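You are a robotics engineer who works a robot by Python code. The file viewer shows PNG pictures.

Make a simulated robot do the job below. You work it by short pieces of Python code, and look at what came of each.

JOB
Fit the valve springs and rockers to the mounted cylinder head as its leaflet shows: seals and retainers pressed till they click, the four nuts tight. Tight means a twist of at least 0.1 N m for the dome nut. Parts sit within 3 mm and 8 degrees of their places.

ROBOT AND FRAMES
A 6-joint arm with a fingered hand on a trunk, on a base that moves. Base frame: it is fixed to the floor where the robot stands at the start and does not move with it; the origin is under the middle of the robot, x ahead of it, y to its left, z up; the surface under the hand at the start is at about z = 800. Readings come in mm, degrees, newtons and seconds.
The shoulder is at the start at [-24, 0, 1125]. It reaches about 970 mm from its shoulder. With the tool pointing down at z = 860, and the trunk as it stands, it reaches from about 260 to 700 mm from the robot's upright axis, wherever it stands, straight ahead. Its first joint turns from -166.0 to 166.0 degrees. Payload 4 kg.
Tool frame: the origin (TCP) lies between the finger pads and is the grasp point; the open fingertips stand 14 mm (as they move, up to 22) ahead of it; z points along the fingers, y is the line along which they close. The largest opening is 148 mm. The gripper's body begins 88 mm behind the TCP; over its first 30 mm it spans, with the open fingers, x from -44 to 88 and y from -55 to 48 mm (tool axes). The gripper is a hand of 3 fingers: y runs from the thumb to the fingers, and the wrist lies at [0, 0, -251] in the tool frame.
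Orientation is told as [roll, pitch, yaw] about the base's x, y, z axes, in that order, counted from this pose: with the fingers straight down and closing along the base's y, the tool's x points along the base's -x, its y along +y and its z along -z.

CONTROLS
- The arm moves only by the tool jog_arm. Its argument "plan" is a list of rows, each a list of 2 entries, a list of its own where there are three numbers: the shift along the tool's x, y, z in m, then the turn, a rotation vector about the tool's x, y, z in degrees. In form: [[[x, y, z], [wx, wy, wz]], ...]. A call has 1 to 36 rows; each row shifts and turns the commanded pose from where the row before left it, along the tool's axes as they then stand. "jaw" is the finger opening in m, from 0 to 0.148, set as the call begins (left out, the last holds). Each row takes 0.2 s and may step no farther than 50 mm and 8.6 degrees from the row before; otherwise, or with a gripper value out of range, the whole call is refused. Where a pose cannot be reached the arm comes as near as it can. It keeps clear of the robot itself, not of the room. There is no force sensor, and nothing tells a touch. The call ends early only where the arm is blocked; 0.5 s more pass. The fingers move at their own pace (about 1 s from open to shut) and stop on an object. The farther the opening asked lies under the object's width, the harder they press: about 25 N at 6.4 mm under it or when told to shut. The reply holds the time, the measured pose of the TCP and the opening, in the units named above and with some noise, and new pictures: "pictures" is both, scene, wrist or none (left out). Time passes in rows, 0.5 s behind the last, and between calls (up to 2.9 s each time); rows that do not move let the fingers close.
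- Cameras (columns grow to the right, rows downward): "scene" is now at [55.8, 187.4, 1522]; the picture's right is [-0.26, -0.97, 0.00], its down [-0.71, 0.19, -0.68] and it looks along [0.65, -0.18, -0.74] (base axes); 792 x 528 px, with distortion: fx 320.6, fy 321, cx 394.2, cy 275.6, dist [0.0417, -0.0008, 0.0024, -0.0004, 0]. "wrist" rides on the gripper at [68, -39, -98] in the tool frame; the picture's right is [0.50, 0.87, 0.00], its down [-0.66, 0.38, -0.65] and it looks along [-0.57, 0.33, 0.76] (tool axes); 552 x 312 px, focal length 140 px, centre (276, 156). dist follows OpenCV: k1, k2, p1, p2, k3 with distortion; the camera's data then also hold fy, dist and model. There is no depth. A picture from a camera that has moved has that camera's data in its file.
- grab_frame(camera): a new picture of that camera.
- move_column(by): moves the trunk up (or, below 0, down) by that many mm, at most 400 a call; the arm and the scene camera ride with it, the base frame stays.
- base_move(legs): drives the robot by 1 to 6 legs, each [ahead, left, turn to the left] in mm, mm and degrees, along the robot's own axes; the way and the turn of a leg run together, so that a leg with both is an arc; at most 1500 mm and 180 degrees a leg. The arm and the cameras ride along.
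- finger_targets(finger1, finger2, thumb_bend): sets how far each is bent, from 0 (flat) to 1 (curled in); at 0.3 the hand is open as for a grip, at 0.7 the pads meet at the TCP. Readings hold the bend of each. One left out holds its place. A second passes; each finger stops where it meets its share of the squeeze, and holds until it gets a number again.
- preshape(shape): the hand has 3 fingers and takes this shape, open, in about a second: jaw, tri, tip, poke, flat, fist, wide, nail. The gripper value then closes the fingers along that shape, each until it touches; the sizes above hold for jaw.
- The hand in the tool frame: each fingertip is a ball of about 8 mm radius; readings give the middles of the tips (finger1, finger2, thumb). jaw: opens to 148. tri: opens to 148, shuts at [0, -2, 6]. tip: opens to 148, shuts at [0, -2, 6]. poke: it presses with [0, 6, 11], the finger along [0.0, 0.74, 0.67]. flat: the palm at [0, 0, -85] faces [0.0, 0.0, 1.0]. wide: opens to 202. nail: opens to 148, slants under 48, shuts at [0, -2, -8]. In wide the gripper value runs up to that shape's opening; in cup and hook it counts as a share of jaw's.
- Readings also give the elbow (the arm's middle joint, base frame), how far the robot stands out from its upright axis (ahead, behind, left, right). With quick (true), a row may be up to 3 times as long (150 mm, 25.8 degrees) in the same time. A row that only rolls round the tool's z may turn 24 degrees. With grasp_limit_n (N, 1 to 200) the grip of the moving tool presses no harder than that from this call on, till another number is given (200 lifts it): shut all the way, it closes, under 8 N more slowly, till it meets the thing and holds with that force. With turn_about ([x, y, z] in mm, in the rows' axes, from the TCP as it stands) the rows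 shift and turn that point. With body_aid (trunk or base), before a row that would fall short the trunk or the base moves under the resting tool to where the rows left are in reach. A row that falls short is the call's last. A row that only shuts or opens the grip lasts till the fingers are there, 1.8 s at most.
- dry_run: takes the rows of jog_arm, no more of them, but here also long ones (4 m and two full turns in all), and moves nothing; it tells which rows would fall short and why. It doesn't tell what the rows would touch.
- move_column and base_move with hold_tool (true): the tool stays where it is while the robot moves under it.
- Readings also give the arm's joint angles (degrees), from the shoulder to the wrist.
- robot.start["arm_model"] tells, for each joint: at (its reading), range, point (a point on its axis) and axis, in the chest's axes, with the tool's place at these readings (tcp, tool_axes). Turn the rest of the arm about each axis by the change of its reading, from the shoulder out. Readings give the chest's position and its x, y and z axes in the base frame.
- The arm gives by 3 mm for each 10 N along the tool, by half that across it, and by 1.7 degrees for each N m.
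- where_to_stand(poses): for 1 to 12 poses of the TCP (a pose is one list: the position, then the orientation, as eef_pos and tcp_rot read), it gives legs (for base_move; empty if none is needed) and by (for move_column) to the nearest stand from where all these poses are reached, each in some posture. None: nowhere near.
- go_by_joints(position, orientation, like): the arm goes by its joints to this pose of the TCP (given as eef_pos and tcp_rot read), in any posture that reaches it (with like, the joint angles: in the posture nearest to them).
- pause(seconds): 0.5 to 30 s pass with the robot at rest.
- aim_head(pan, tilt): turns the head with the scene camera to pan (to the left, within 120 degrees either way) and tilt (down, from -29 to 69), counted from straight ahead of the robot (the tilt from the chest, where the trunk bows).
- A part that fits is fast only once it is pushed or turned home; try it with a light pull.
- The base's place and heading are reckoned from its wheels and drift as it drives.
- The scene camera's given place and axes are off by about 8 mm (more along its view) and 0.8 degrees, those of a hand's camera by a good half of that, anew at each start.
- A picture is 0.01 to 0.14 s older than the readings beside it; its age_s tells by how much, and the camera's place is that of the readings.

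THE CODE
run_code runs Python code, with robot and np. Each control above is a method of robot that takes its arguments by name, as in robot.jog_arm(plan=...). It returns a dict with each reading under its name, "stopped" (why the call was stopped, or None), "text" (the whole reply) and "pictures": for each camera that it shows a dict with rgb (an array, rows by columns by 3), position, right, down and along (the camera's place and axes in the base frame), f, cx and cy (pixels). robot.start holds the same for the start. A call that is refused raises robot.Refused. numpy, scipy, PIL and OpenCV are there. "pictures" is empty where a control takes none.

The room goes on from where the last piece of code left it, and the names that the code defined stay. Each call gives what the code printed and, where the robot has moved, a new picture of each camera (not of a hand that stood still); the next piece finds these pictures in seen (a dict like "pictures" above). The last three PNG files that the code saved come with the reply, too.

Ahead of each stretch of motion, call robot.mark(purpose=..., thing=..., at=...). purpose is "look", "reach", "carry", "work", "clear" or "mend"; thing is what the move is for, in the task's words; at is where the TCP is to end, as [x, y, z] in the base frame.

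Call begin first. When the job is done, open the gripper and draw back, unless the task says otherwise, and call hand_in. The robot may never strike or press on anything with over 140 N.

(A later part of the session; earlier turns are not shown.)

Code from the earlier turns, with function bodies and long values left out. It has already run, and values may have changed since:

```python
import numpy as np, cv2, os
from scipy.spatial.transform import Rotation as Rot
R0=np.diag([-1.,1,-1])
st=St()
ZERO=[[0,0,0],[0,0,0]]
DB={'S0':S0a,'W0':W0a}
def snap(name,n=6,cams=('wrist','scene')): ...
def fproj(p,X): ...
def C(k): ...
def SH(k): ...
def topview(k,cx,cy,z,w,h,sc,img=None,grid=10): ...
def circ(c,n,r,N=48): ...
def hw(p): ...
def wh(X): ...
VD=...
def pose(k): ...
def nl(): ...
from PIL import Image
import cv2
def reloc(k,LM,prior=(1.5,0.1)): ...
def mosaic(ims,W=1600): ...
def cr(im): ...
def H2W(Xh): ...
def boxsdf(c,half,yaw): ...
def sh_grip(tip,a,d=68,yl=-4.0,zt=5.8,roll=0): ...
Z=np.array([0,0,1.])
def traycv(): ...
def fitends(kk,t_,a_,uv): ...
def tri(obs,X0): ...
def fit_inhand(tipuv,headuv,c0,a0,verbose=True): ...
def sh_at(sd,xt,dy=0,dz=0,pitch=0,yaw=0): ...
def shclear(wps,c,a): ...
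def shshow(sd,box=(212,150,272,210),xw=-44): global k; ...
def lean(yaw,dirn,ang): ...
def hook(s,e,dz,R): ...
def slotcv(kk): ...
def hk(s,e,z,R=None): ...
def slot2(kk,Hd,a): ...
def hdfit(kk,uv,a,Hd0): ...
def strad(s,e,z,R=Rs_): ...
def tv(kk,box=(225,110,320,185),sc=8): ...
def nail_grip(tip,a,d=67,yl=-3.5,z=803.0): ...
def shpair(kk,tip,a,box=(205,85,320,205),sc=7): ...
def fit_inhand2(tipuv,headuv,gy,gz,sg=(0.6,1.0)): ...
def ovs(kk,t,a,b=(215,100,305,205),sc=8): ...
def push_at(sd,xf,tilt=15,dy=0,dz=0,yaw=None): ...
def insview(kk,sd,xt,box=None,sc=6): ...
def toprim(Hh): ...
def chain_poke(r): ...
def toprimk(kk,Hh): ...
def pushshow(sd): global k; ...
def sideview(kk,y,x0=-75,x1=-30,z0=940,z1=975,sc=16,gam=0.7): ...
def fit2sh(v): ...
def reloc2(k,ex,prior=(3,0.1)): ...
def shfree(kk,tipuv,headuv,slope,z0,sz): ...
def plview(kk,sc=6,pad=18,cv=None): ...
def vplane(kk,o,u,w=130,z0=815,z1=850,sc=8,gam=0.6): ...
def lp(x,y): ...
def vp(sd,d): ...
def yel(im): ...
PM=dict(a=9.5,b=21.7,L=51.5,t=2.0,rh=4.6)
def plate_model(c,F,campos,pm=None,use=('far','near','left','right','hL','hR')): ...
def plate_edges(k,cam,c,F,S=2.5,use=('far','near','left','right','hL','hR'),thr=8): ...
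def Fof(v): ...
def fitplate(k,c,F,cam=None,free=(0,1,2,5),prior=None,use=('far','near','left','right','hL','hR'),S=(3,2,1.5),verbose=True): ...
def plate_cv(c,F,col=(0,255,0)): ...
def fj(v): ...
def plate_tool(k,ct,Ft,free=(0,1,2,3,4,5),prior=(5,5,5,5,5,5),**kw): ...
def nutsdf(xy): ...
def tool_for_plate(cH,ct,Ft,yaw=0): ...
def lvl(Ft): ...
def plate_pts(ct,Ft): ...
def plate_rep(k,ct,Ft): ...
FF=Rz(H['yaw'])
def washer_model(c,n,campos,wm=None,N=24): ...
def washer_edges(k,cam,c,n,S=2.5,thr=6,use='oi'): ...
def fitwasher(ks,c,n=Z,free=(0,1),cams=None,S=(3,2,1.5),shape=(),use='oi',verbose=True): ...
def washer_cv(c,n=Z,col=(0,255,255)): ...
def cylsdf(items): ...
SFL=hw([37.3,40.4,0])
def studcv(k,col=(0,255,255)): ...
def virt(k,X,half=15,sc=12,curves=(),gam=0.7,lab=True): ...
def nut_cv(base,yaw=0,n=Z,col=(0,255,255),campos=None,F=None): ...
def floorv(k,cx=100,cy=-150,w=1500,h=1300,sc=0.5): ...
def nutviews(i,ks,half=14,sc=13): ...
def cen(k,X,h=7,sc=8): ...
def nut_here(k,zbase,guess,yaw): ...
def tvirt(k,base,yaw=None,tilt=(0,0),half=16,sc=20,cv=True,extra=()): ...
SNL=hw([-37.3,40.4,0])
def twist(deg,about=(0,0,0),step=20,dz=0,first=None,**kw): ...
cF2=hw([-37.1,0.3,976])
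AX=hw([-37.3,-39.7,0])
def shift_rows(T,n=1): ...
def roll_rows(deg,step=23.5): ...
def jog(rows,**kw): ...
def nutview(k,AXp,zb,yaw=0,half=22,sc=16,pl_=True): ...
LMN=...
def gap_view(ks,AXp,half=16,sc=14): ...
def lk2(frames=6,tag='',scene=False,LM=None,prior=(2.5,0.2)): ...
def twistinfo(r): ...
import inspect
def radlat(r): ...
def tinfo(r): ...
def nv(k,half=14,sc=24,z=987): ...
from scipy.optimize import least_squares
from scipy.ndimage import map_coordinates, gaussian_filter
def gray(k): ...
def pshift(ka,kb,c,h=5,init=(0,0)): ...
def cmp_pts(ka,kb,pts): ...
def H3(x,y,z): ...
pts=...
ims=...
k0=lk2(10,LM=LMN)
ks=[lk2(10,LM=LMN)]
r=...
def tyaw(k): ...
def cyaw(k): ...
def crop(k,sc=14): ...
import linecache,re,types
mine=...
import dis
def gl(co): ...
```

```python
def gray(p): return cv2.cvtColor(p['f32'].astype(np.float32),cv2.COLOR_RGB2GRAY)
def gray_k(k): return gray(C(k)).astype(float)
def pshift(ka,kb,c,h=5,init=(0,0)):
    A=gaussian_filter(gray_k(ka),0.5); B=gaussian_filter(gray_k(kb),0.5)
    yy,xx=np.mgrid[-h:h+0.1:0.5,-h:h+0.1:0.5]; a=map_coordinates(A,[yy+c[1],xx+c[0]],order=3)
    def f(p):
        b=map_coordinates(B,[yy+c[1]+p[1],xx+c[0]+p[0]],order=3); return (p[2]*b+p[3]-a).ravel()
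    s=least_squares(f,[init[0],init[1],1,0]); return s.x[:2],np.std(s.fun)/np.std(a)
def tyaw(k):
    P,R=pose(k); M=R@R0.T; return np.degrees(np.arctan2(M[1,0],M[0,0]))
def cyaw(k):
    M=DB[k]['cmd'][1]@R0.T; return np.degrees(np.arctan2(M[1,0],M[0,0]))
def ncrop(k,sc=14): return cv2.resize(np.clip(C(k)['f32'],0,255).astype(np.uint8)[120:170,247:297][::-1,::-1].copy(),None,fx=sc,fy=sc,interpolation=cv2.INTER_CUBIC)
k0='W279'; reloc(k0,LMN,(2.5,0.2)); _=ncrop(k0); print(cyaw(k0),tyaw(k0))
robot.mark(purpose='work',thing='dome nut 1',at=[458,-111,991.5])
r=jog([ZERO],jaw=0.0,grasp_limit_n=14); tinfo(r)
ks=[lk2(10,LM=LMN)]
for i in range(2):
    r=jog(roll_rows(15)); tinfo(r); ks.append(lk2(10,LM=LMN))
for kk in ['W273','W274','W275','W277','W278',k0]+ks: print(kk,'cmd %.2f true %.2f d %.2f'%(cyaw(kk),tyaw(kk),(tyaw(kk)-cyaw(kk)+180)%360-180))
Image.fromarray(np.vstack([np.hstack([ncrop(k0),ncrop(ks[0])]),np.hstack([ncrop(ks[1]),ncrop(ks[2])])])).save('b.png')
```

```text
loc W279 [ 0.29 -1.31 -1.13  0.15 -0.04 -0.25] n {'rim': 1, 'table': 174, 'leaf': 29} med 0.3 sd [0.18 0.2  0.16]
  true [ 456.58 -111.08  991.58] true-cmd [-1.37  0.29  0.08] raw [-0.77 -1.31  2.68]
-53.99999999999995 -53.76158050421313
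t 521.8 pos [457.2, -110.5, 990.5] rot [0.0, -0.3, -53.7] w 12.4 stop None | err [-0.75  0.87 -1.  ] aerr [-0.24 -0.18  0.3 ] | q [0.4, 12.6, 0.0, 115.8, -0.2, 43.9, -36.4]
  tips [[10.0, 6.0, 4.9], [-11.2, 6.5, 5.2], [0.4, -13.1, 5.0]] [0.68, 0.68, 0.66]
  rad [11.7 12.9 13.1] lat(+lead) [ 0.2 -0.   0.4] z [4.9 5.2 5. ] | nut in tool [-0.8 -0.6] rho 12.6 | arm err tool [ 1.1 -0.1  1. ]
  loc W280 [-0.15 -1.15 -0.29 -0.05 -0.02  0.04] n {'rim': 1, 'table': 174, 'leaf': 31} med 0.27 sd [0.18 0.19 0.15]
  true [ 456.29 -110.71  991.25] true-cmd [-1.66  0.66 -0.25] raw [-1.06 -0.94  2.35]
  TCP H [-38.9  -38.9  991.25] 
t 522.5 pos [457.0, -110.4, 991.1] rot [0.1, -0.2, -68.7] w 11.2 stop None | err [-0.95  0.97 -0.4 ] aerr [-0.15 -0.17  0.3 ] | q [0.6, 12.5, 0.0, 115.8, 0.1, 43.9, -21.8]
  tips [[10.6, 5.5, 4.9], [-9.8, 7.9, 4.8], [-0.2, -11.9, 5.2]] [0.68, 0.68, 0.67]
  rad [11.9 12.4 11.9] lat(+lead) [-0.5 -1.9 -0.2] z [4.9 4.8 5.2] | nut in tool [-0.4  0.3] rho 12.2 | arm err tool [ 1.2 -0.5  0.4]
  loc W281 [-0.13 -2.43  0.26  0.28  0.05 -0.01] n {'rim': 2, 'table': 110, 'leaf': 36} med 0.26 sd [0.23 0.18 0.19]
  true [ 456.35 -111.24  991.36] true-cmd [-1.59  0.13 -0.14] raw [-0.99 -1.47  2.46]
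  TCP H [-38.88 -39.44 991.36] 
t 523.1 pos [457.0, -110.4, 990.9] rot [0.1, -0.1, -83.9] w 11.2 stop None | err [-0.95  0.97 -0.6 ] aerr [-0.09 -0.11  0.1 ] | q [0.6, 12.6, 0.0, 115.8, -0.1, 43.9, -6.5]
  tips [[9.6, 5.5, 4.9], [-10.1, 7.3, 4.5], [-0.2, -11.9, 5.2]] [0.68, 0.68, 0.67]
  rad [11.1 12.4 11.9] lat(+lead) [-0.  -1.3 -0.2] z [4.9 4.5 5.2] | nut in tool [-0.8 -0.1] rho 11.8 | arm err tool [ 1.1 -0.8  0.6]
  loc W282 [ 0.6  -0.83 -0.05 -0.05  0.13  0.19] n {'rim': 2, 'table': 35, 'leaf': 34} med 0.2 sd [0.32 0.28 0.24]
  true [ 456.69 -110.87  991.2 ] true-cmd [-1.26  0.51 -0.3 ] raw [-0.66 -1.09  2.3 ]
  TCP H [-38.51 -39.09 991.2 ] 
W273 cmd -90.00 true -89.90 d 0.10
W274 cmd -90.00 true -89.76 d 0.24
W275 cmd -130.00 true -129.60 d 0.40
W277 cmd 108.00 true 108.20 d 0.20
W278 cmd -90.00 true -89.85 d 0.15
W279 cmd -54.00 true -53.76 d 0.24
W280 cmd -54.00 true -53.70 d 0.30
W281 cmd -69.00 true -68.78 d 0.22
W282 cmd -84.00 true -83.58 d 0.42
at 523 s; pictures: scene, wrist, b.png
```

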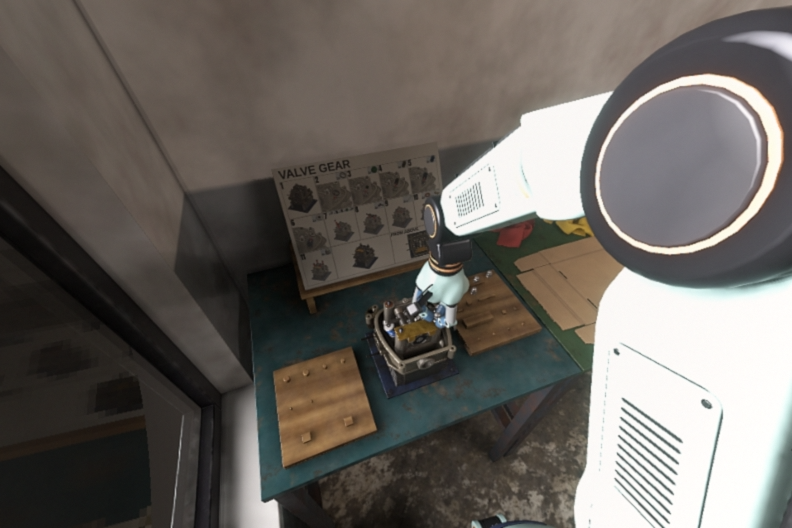

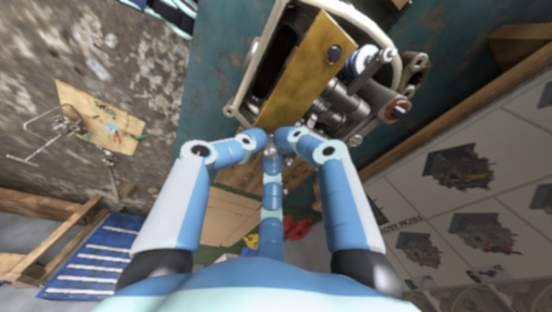

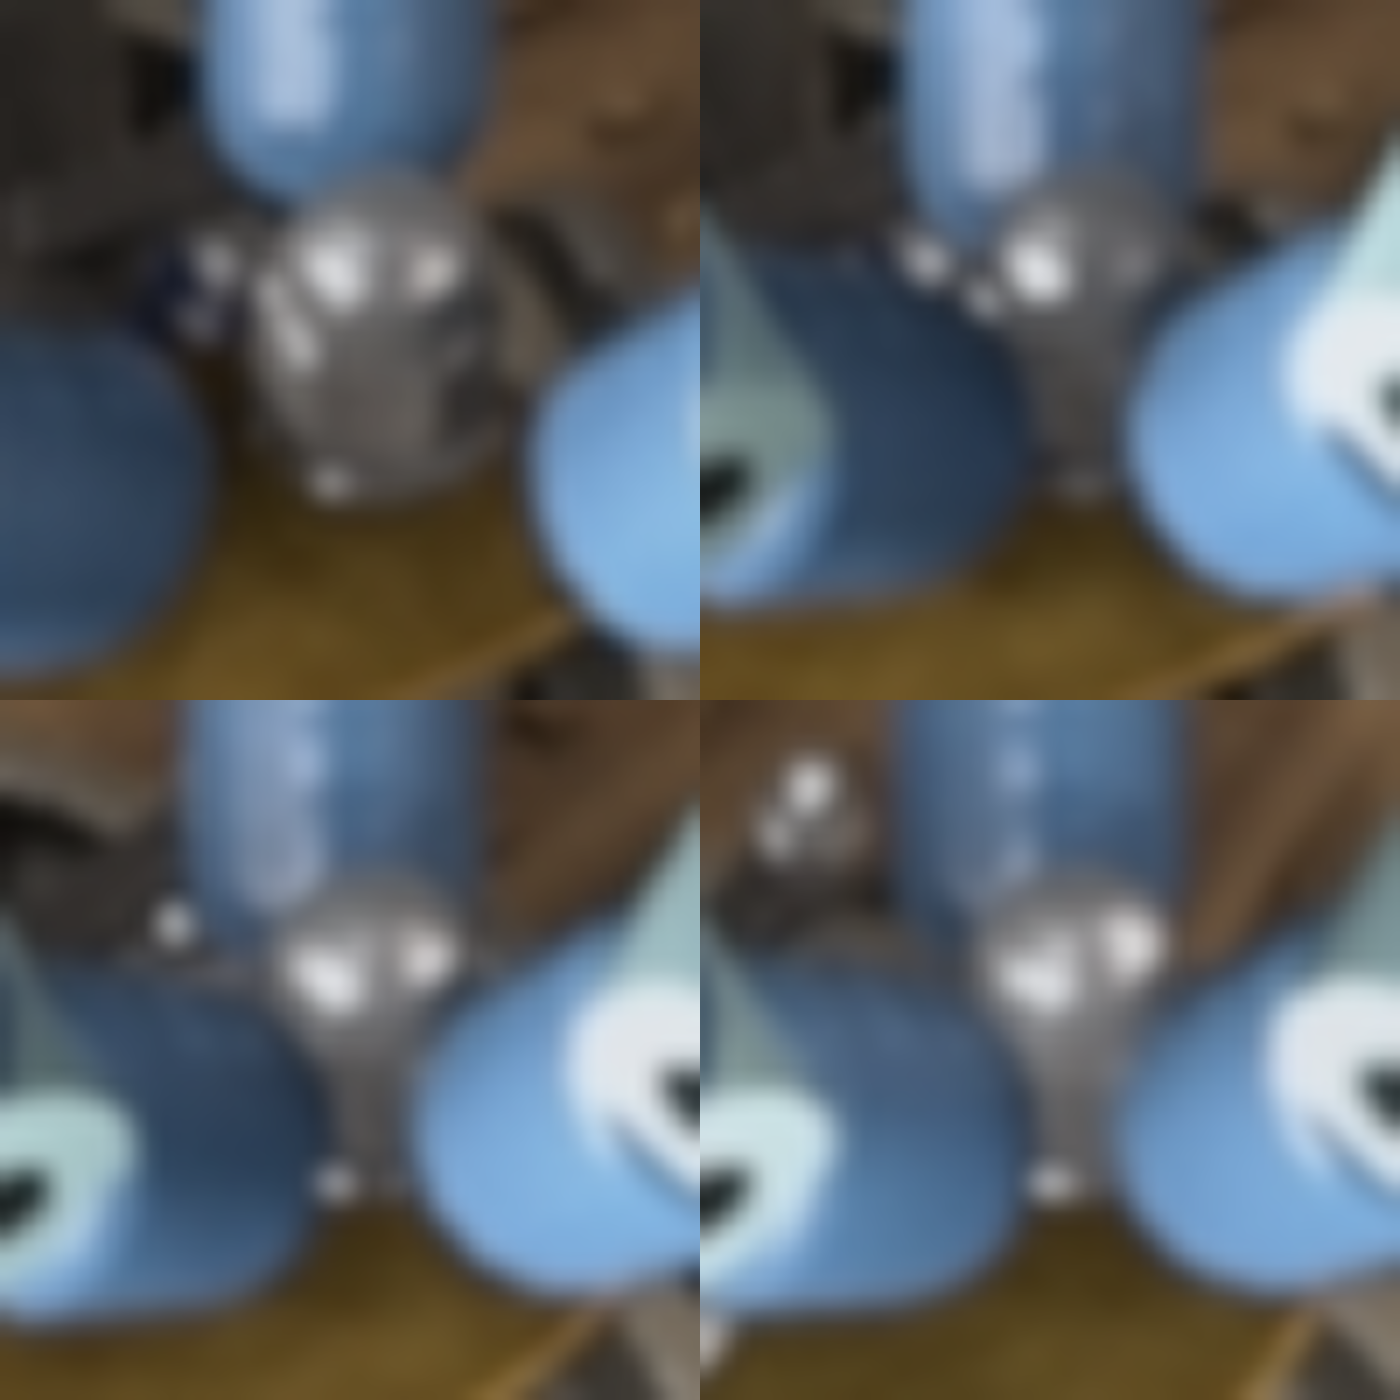

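```python
r=jog([ZERO],jaw=0.026,grasp_limit_n=200); tinfo(r)
k=lk2(16,LM=LMN)
def relpose(ka,kb,verbose=True):
    """small rigid motion of the camera between two pictures from far background features: rotation only (base axes), deg"""
    A=gray(C(ka)).astype(np.float32); B=gray(C(kb)).astype(np.float32)
    a8=np.clip(A,0,255).astype(np.uint8); m=np.ones_like(a8)*255; m[115:,140:405]=0; m[245:,60:470]=0; m[:6]=0; m[-6:]=0; m[:,:6]=0; m[:,-6:]=0
    f0=cv2.goodFeaturesToTrack(a8,250,0.01,7,mask=m)[:,0]
    Ag=gaussian_filter(A.astype(float),0.6); Bg=gaussian_filter(B.astype(float),0.6)
    from scipy.ndimage import spline_filter
    Bs=spline_filter(Bg); out=[]
    for c_ in f0:
        yy,xx=np.mgrid[-5:6,-5:6]; yy=yy+int(c_[1]); xx=xx+int(c_[0]); a_=Ag[yy,xx]
        s=least_squares(lambda q:(q[2]*map_coordinates(Bs,[yy+q[1],xx+q[0]],order=3,prefilter=False)+q[3]-a_).ravel(),[0,0,1,0],max_nfev=15)
        if np.std(s.fun)/np.std(a_)<0.25: out.append(np.r_[int(c_[0]),int(c_[1]),s.x[:2]])
    out=np.array(out); p_=C(ka); F_=np.array([p_['right'],p_['down'],p_['along']]).T
    d=np.c_[(out[:,0]-276)/140.1,(out[:,1]-156)/140.1,np.ones(len(out))]@F_.T
    # rough depth: head top / bench / floor
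    dn=d/np.linalg.norm(d,axis=1)[:,None]; D=np.full(len(d),600.)
    for i,v in enumerate(dn):
        if v[2]<-0.05:
            X=p_['position']+v*(965-p_['position'][2])/v[2]; h=wh(X[None])[0]
            if abs(h[0])<75 and abs(h[1])<75: D[i]=np.linalg.norm(X-p_['position']); continue
            X=p_['position']+v*(805-p_['position'][2])/v[2]
            D[i]=np.linalg.norm(X-p_['position']) if X[0]>330 else p_['position'][2]/-v[2]
            if X[0]>740 and v[0]>0: D[i]=(750-p_['position'][0])/v[0]
    Xs=dn*D[:,None]
    def res(q):
        Y=(Xs-q[3:])@Rot.from_rotvec(np.radians(q[:3])).as_matrix()@F_
        return np.r_[(np.c_[Y[:,0]/Y[:,2]*140.1+276,Y[:,1]/Y[:,2]*140.1+156]-out[:,:2]-out[:,2:]).ravel()]
    s=least_squares(res,np.zeros(6),loss='soft_l1',f_scale=0.05)
    cov=np.linalg.inv(s.jac.T@s.jac)*np.median(np.abs(s.fun))**2*2.2
    if verbose: print(ka,'->',kb,'n',len(out),'rot',s.x[:3].round(3),'sd',np.sqrt(np.diag(cov))[:3].round(3),'cam shift',s.x[3:].round(2),'med',np.median(np.abs(s.fun)).round(3))
    return s.x
relpose('W282',k); relpose('W279','W280')
Image.fromarray(np.vstack([np.hstack([nv('W273'),nv('W278')]),np.hstack([nv('W282'),nv(k)])])).save('b.png')
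```

```text
t 524.4 pos [458.0, -110.9, 989.3] rot [0.1, -0.1, -83.7] w 29.4 stop None | err [ 0.05  0.47 -2.2 ] aerr [-0.09 -0.11  0.3 ] | q [0.6, 12.7, 0.0, 115.9, 0.0, 43.8, -6.8]
  tips [[15.7, 9.1, 4.0], [-14.7, 9.0, 3.7], [0.1, -20.4, 3.6]] [0.65, 0.66, 0.62]
  rad [18.1 17.2 20.4] lat(+lead) [ 0.  -0.4  0.1] z [4.  3.7 3.6] | nut in tool [ 0.5 -1.8] rho 18.6 | arm err tool [0.5 0.1 2.2]
  loc W283 [-0.29 -1.54  0.05  0.02  0.14  0.04] n {'rim': 2, 'table': 34, 'leaf': 34} med 0.19 sd [0.32 0.27 0.23]
  true [ 456.54 -110.86  990.33] true-cmd [-1.41  0.51 -1.17] raw [-0.81 -1.09  1.43]
  TCP H [-38.66 -39.07 990.33] 
W282 -> W283 n 231 rot [ 0.07  0.   -0.14] sd [0. 0. 0.] cam shift [ 0.03 -0.02 -0.8 ] med 0.038
W279 -> W280 n 238 rot [-0.    0.03  0.08] sd [0. 0. 0.] cam shift [-0.24  0.21 -0.22] med 0.042
at 525 s; pictures: scene, wrist, b.png
```

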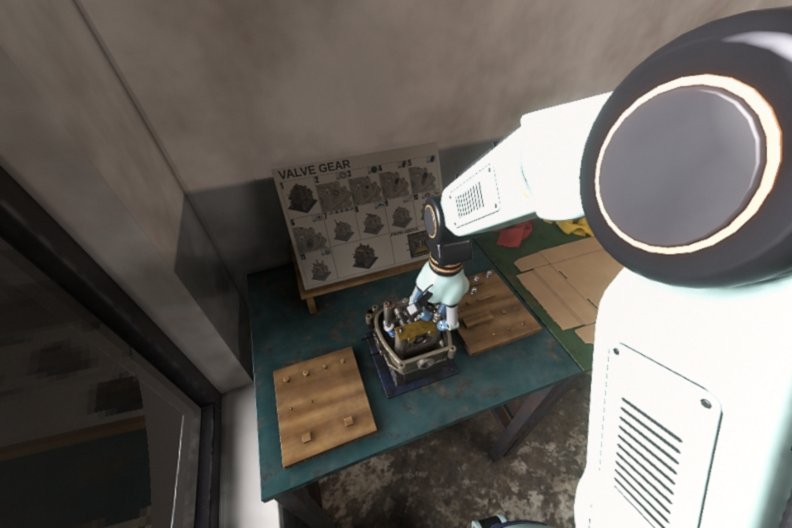

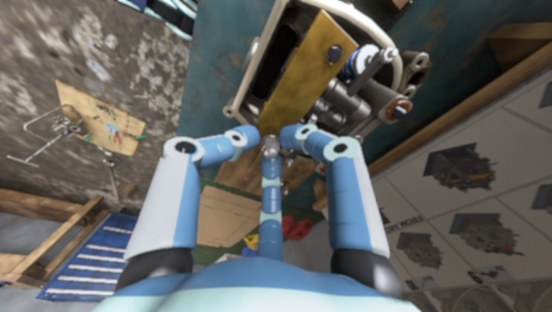

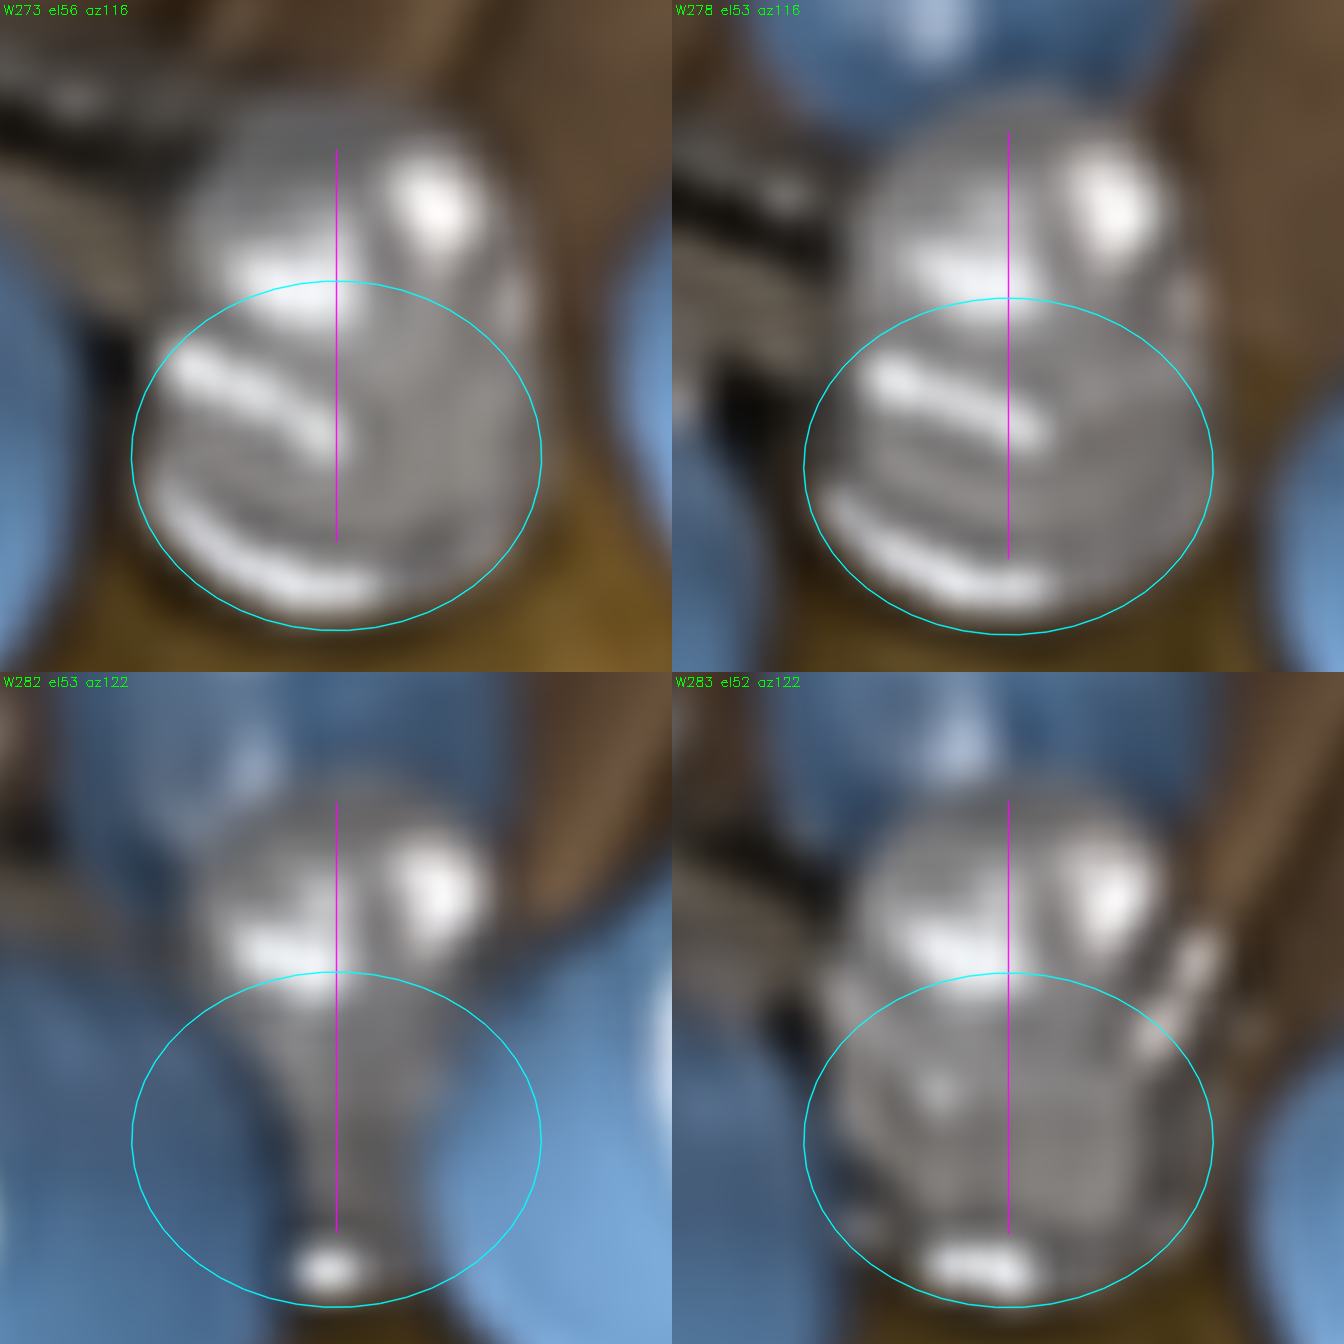

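```python
kk_=['W%d'%i for i in range(262,284) if 'W%d'%i in DB]
for kk in kk_:
    s_=DB[kk]['state']; print(kk,s_['time_s'],s_['eef_pos'],s_['tcp_rot'][2],s_['grip_width'],pose(kk)[0].round(1),kk in VD)
sel=[kk for kk in kk_ if DB[kk]['state']['grip_width']>20 and DB[kk]['state']['time_s']>489]
def nv2(k,half=16,sc=14):
    return virt(k,AX+[0,0,987],half,sc,[np.array([AX+[0,0,970],AX+[0,0,1000]]),(circ(AX+[0,0,976],Z,9),(255,0,0)),(circ(AX+[0,0,982],Z,9),(0,255,255)),plate_cv(cF2,FF)[0]],gam=0.8)
Image.fromarray(mosaic([nv2(kk) for kk in sel[:9]],3) if 'cols' in str(inspect.signature(mosaic)) or len(inspect.signature(mosaic).parameters)>1 else mosaic([nv2(kk) for kk in sel[:9]])).save('a.png'); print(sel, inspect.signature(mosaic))
```

```text
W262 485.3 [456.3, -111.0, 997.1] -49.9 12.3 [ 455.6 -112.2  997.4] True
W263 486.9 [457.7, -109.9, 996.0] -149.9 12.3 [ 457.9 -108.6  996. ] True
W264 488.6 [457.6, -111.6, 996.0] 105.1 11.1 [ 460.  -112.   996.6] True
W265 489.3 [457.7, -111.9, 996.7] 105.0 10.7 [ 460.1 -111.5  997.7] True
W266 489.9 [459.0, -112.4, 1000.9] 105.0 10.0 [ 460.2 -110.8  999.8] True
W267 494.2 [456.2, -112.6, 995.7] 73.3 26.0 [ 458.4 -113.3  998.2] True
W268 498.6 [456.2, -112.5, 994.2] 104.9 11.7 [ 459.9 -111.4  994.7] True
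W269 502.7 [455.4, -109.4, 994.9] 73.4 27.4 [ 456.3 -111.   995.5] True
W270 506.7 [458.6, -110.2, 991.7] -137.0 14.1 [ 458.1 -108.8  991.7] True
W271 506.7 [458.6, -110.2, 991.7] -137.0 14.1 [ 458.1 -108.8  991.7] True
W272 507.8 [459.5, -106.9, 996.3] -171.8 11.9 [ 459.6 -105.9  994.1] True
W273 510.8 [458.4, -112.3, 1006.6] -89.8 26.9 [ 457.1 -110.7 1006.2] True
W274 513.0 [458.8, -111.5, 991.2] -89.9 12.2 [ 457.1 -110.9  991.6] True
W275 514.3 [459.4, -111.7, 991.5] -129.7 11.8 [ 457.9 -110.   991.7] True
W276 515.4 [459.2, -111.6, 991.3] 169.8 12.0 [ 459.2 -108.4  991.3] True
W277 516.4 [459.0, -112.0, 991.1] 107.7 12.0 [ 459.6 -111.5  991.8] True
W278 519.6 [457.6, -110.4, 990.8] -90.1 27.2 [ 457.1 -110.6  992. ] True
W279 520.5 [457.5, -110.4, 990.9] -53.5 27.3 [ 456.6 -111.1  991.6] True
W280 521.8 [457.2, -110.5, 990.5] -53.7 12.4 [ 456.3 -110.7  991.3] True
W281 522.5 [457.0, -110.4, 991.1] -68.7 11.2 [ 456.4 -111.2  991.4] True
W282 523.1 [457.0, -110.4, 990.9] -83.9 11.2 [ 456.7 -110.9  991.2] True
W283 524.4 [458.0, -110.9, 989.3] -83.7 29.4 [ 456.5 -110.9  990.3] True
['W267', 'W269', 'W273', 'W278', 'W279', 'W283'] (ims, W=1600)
at 525 s; pictures: none, as the robot has not moved
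```

```python
Image.fromarray(mosaic([nv2(kk) for kk in sel],1400)).save('a.png')
# dome centre height from the well localised views: locate highlight / silhouettes by patch shift against W278
for kk in ['W273','W274','W282','W283']:
    X=AX+[0,0,992]; ua=fproj(C('W278'),X[None])[0]; ub=fproj(C(kk),X[None])[0]; s,q=pshift('W278',kk,ua+[0,1],3,ub-ua); print(kk,(s-ub+ua).round(2),round(q,2),'dz %.2f'%((s-ub+ua)[1]/0.69))
X=AX+[0,0,994]; ua=fproj(C('W267'),X[None])[0]; ub=fproj(C('W269'),X[None])[0]; s,q=pshift('W267','W269',ua+[0,1],4,ub-ua); print((s-ub+ua),q)
relpose('W267','W269'); print(C('W269')['position']-C('W267')['position'])
```

```text
W273 [ 0.18 -0.14] 0.16 dz -0.21
W274 [-0.11  0.22] 0.09 dz 0.33
W282 [ 0.44 -0.17] 0.15 dz -0.24
W283 [ 0.43 -0.18] 0.14 dz -0.26
[ 0.48 -0.5 ] 0.2329293056034617
W267 -> W269 n 207 rot [ 0.19 -0.28 -0.06] sd [0.07 0.04 0.07] cam shift [-2.47  2.43 -2.98] med 0.346
[-2.51  1.91 -3.01]
at 525 s; pictures: a.png
```

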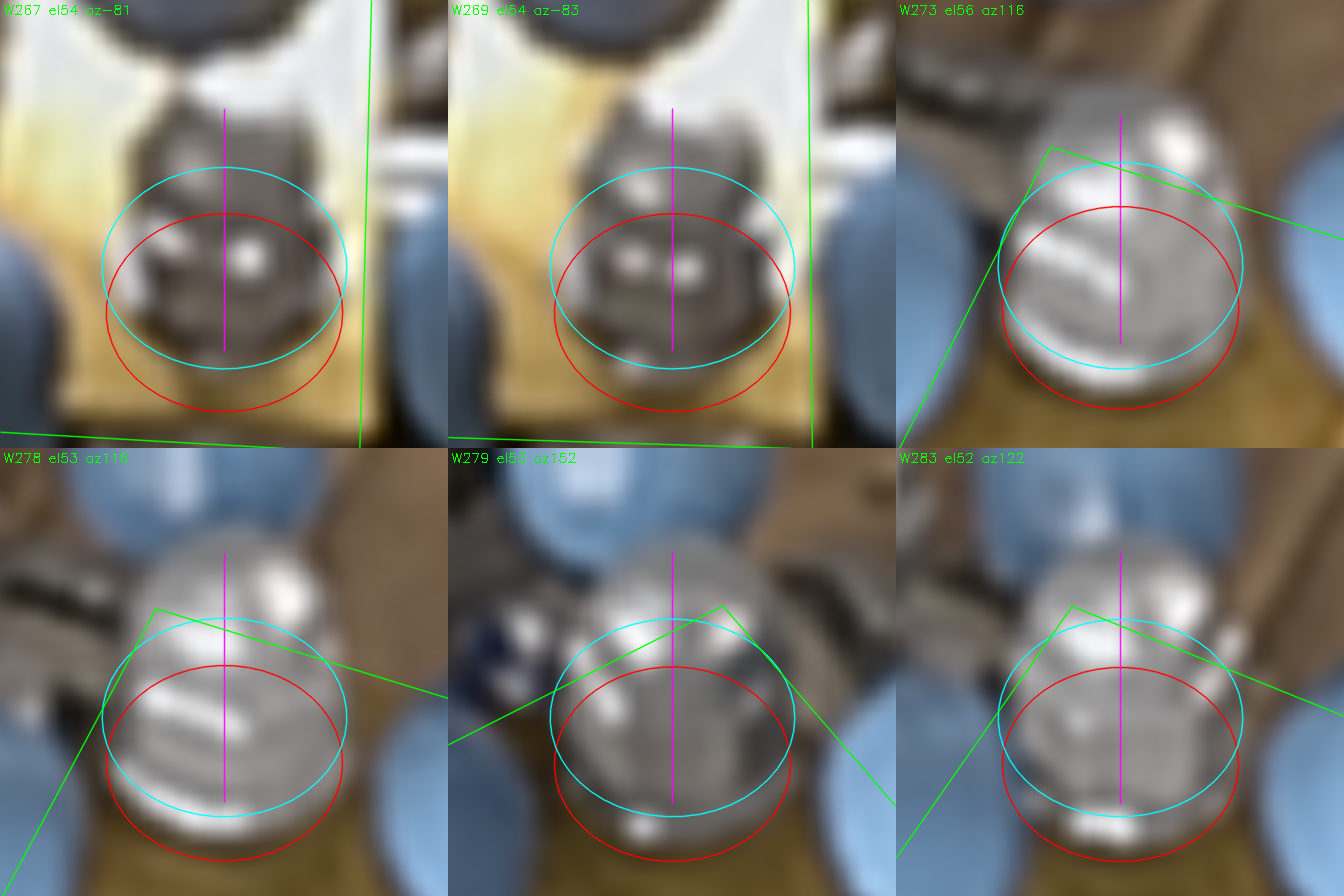

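```python
robot.mark(purpose='work',thing='dome nut 1',at=[458,-111,991])
r=jog(shift_rows(AX+[0.8,-0.3,991.0])+roll_rows(-120),jaw=0.026)
def stroke(total,piece,lim,close=True,thr=-2.6,pics=False):
    done=0; first=close; out=[]
    while done<total-1e-6:
        d=min(piece,total-done)
        r=jog(([ZERO] if first else [])+roll_rows(d),**(dict(jaw=0.0,grasp_limit_n=lim) if first else {})); first=False; done+=d; tinfo(r)
        if pics: n=nl(); snap(n,8,cams=('wrist',)); out.append('W%d'%n)
        a,b,c=radlat(r)
        if r['stopped'] or b[:2].mean()<thr or b[:2].mean()>3.5 or a.mean()<10: print('  -> stop after',done); break
    return done,out
done,ks=stroke(290,73,14,pics=True)
Image.fromarray(mosaic([ncrop(kk,10) for kk in ks],1000)).save('b.png')
```

```text
t 526.8 pos [459.0, -111.0, 991.7] rot [-0.2, -0.1, 36.2] w 25.2 stop None | err [0.25 0.67 0.7 ] aerr [-0.1 -0.2  0.2] | q [0.6, 12.8, 0.0, 115.4, 0.1, 44.0, -126.8]
  tips [[19.2, 10.4, 6.4], [-20.9, 10.2, 6.4], [0.3, -21.2, 5.6]] [0.63, 0.62, 0.63]
t 528.7 pos [458.6, -112.8, 991.5] rot [-0.2, -0.3, -36.6] w 9.6 stop None | err [-0.15 -1.13  0.5 ] aerr [-0.34 -0.12  0.4 ] | q [0.5, 12.8, 0.0, 115.5, -0.4, 44.0, -53.5]
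  tips [[12.7, 5.8, 4.8], [-10.3, 2.3, 7.5], [0.0, -12.4, 5.3]] [0.67, 0.68, 0.67]
  rad [13.9 10.1 12.4] lat(+lead) [-1.3  3.2 -0. ] z [4.8 7.5 5.3] | nut in tool [ 1.8 -0.2] rho 12.4 | arm err tool [-0.6 -1.  -0.5]
t 530.2 pos [458.3, -112.6, 991.9] rot [0.3, -0.3, -109.5] w 9.6 stop None | err [-0.45 -0.93  0.9 ] aerr [-0.38 -0.18  0.5 ] | q [0.5, 12.6, 0.0, 115.6, -0.4, 43.9, 19.5]
  tips [[10.1, 5.5, 5.2], [-10.7, 5.3, 6.8], [0.0, -13.4, 5.1]] [0.68, 0.68, 0.67]
  rad [11.5 11.9 13.4] lat(+lead) [-0.3  0.8 -0. ] z [5.2 6.8 5.1] | nut in tool [-0.2 -1.1] rho 12.3 | arm err tool [-1.  -0.1 -0.9]
t 531.4 pos [458.4, -113.3, 991.6] rot [0.2, 0.1, 177.6] w 9.6 stop None | err [-0.35 -1.63  0.6 ] aerr [-0.2  -0.09  0.6 ] | q [0.6, 12.8, 0.0, 115.5, -0.2, 44.0, 92.1]
  tips [[9.5, 6.6, 5.5], [-4.5, 12.4, 5.7], [0.7, -13.4, 5.4]] [0.69, 0.68, 0.66]
  rad [11.5 10.1 13.4] lat(+lead) [ 1.  -8.5  0.7] z [5.5 5.7 5.4] | nut in tool [-1.6 -0.4] rho 13.2 | arm err tool [-0.3  1.6 -0.6]
  -> stop after 219
at 531 s; pictures: scene, wrist, b.png
```

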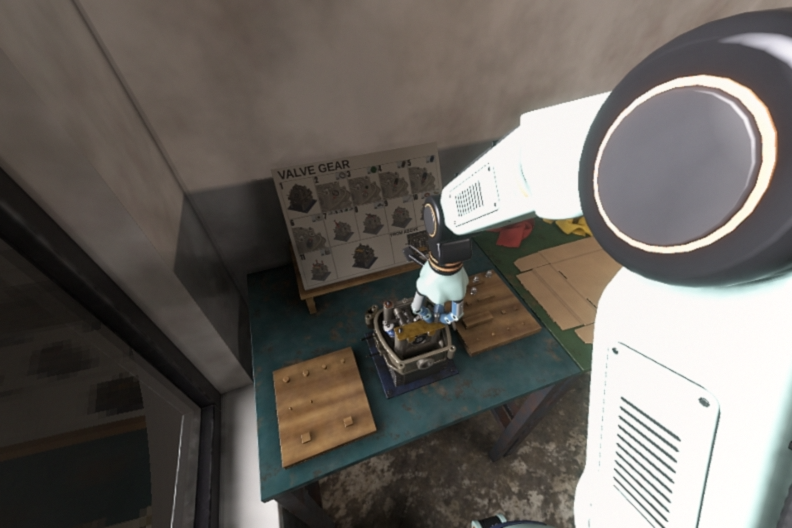

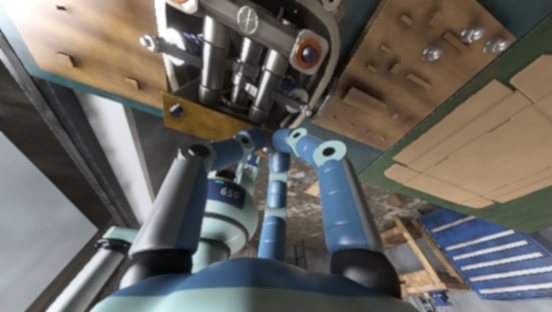

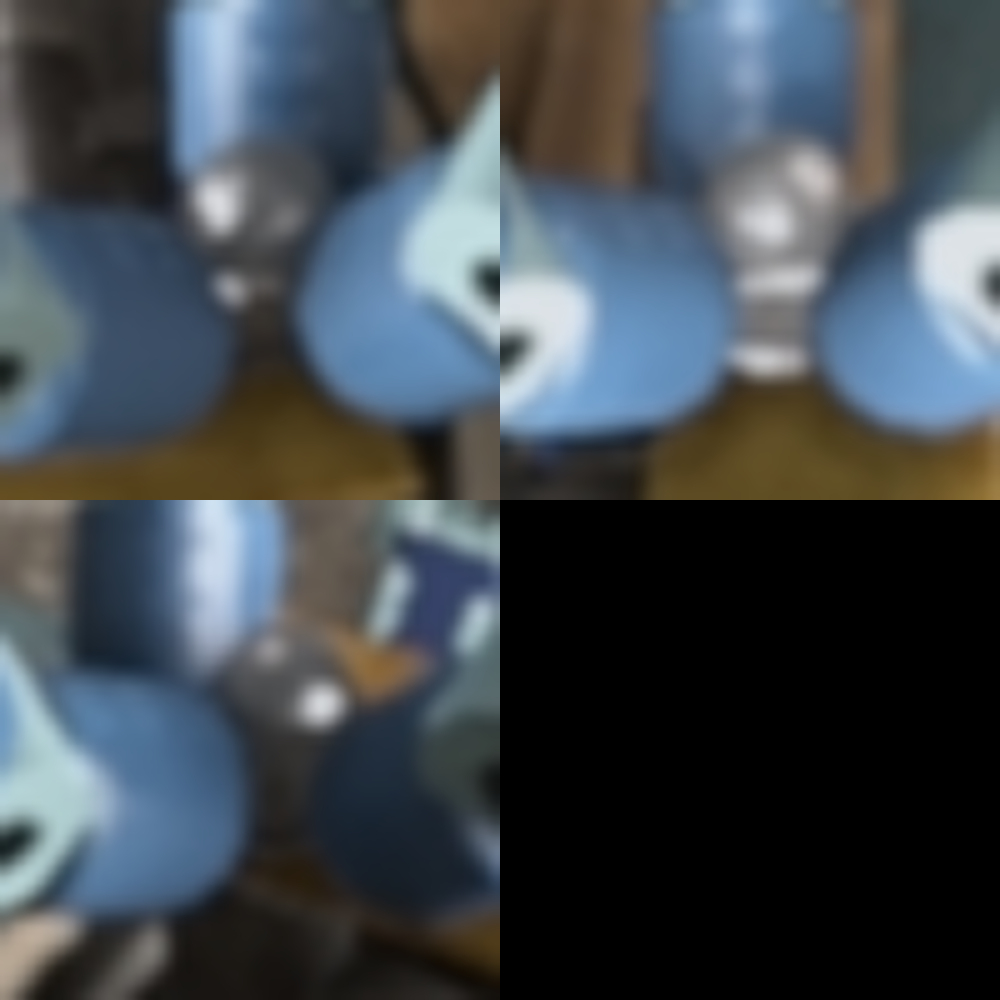

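```python
for kk in ks:
    try: reloc(kk,LMN,(2.5,0.2))
    except Exception as e: print(kk,e)
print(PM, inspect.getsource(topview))
def tv(k,z,cen,half=(30,70),sc=7,curves=()):
    xs=(np.arange(int(2*half[0]*sc))+.5)/sc-half[0]; ys=(np.arange(int(2*half[1]*sc))+.5)/sc-half[1]
    Gx,Gy=np.meshgrid(xs,-ys); X=hw(np.c_[Gx.ravel()+cen[0],Gy.ravel()+cen[1],np.full(Gx.size,z)])
    uv=fproj(C(k),X).astype(np.float32).reshape(*Gx.shape,2)
    im=cv2.remap(SH(k).astype(np.float32),uv[...,0],uv[...,1],cv2.INTER_CUBIC); im=np.ascontiguousarray((np.clip(im/255,0,1)**0.8*255).astype(np.uint8))
    for cu,col in curves:
        h=wh(np.array(cu)); q=np.c_[(h[:,0]-cen[0]+half[0])*sc,(half[1]-(h[:,1]-cen[1]))*sc]
        cv2.polylines(im,[np.round(q*16).astype(np.int32)],False,col,1,cv2.LINE_AA,4)
    d=C(k)['position']-AX; cv2.putText(im,'%s az%.0f'%(k,np.degrees(np.arctan2(d[1],d[0]))),(3,14),0,0.5,(0,255,0),1); return im
Image.fromarray(np.hstack([tv(kk,976,(-42,0),(26,62),7,plate_cv(cF2,FF)) for kk in ['W273','W275','W279',ks[0]]])).save('a.png')
Image.fromarray(np.hstack([tv(kk,976,(-42,0),(26,62),7,plate_cv(cF2,FF)) for kk in [ks[2],'W277','W267','W269']])).save('b.png')
```

```text
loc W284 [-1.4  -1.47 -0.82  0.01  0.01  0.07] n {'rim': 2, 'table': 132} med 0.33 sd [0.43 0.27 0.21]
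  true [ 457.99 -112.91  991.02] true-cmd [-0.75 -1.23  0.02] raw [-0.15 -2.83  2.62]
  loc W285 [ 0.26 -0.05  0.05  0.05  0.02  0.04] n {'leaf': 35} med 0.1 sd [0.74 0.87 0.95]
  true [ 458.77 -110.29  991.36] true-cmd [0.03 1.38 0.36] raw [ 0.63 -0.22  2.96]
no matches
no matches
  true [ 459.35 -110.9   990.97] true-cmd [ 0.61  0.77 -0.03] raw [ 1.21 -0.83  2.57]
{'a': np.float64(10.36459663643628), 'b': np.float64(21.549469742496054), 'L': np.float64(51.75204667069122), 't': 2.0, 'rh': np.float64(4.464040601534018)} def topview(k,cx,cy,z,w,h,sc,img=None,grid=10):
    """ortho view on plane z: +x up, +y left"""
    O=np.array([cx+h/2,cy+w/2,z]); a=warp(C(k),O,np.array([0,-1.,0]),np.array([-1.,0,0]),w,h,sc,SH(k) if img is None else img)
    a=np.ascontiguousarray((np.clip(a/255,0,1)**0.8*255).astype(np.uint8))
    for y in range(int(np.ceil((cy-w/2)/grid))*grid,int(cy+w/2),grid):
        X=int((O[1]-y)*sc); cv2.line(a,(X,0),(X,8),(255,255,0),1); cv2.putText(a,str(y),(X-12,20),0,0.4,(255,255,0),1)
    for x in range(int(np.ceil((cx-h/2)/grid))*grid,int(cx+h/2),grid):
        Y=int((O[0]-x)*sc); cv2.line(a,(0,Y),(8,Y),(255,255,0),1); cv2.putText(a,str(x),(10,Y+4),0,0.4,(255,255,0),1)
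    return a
at 531 s; pictures: a.png, b.png
```

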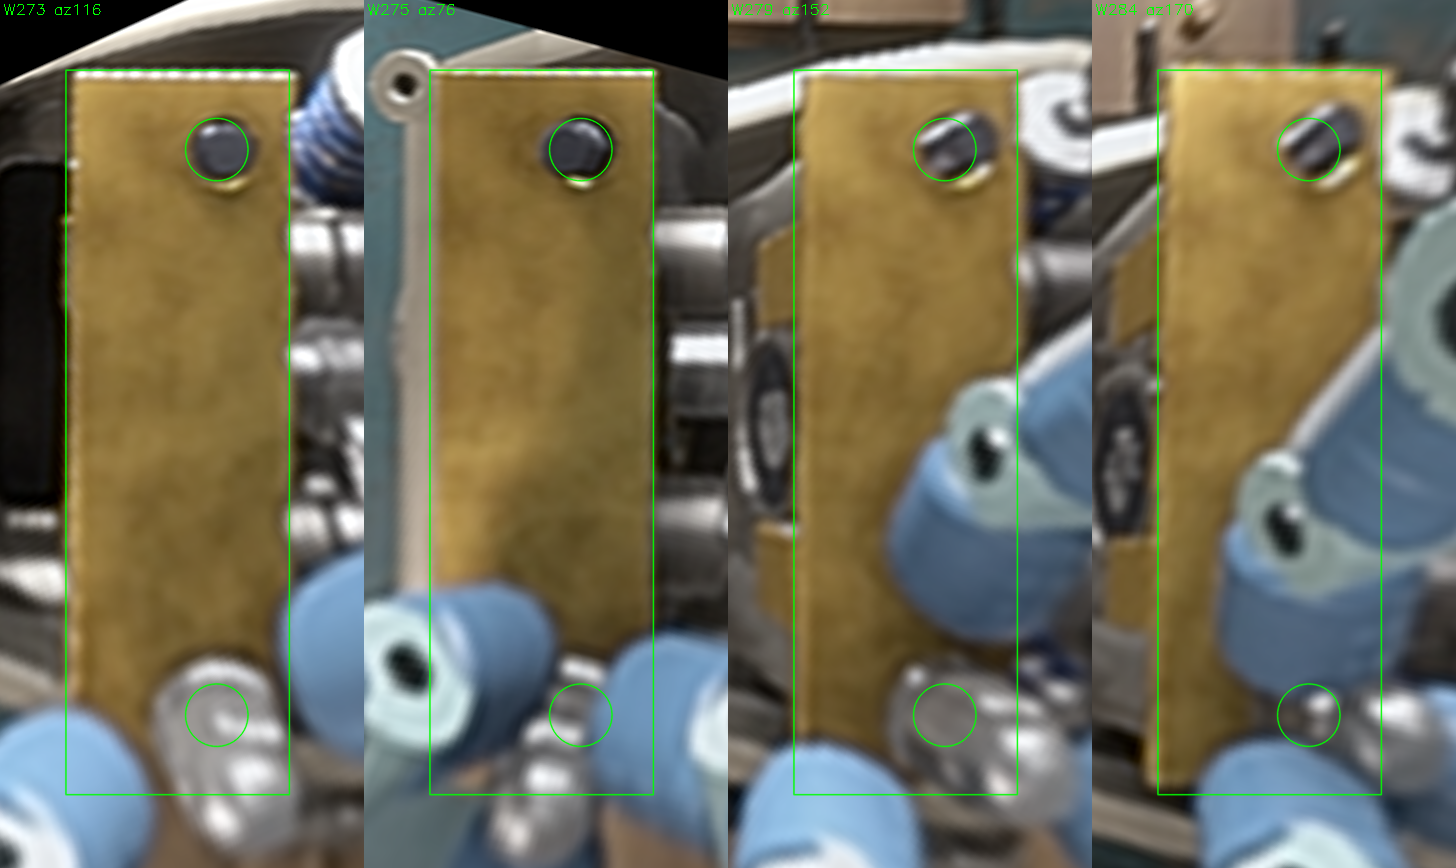

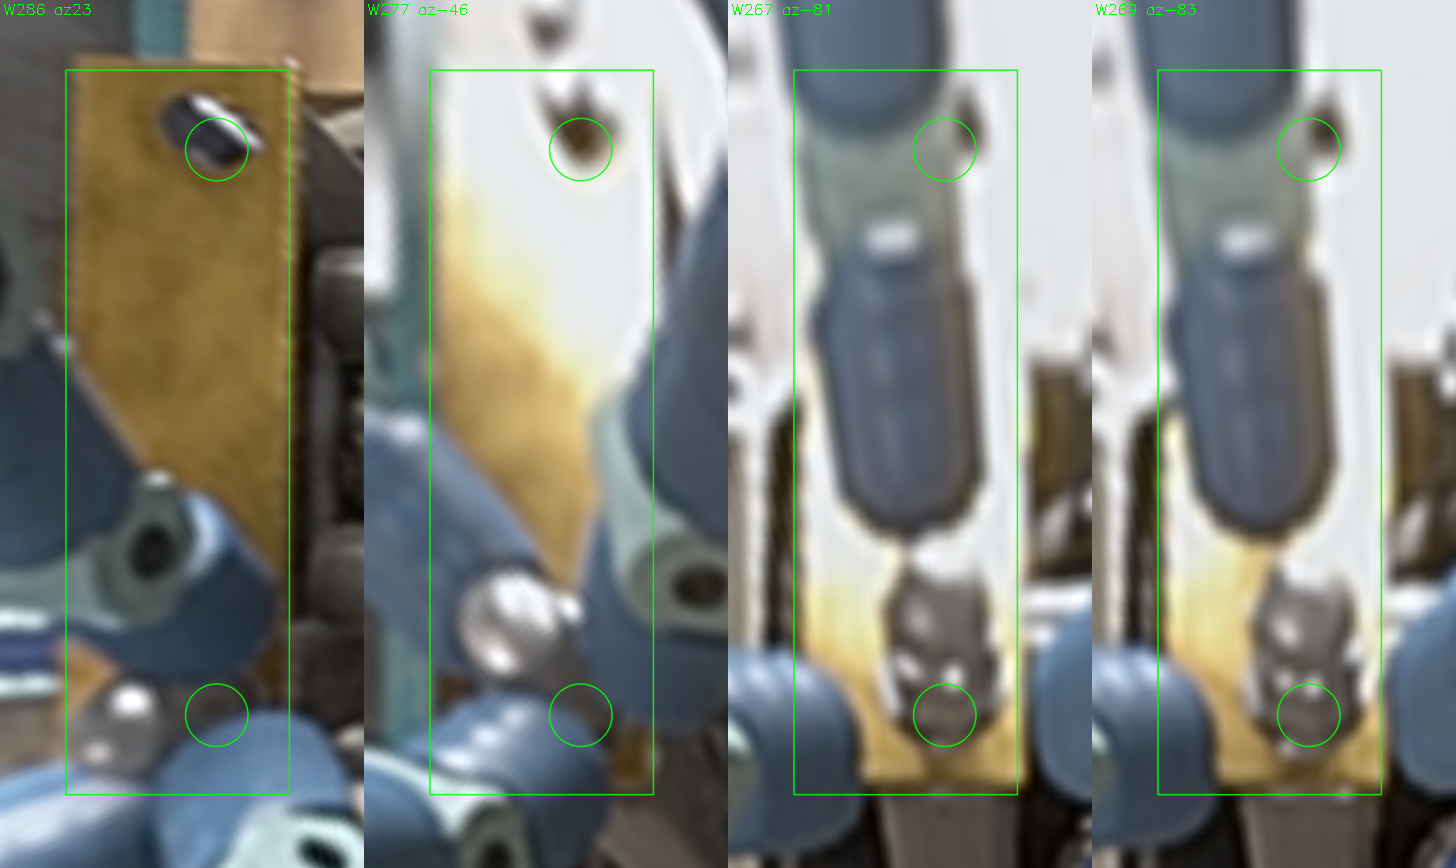

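```python
r=jog([ZERO,ZERO],jaw=0.026,grasp_limit_n=200); tinfo(r)
n=nl(); snap(n,16,cams=('wrist',)); k='W%d'%n
q=relpose(ks[-1],k); print('T ~ %.3f'%(-q[2]/1.7))
Image.fromarray(np.vstack([np.hstack([ncrop(ks[-1]),ncrop(k)])])).save('b.png')
```

```text
t 532.9 pos [459.8, -111.8, 989.5] rot [0.1, 0.1, 177.2] w 26.5 stop None | err [ 1.05 -0.13 -1.5 ] aerr [-0.1  -0.09  0.2 ] | q [0.6, 12.9, 0.0, 115.6, 0.1, 43.7, 92.2]
  tips [[9.5, 5.0, 1.6], [-12.4, 6.2, 3.0], [0.6, -12.4, 0.9]] [0.7, 0.69, 0.64]
  rad [10.7 13.8 12.4] lat(+lead) [-0.4  0.8  0.6] z [1.6 3.  0.9] | nut in tool [-1.8 -0.2] rho 12.4 | arm err tool [1.1 0.1 1.5]
W286 -> W287 n 222 rot [ 0.16 -0.13 -0.45] sd [0.02 0.04 0.02] cam shift [ 0.37  0.47 -0.84] med 0.199
T ~ 0.263
at 533 s; pictures: scene, wrist, b.png
```

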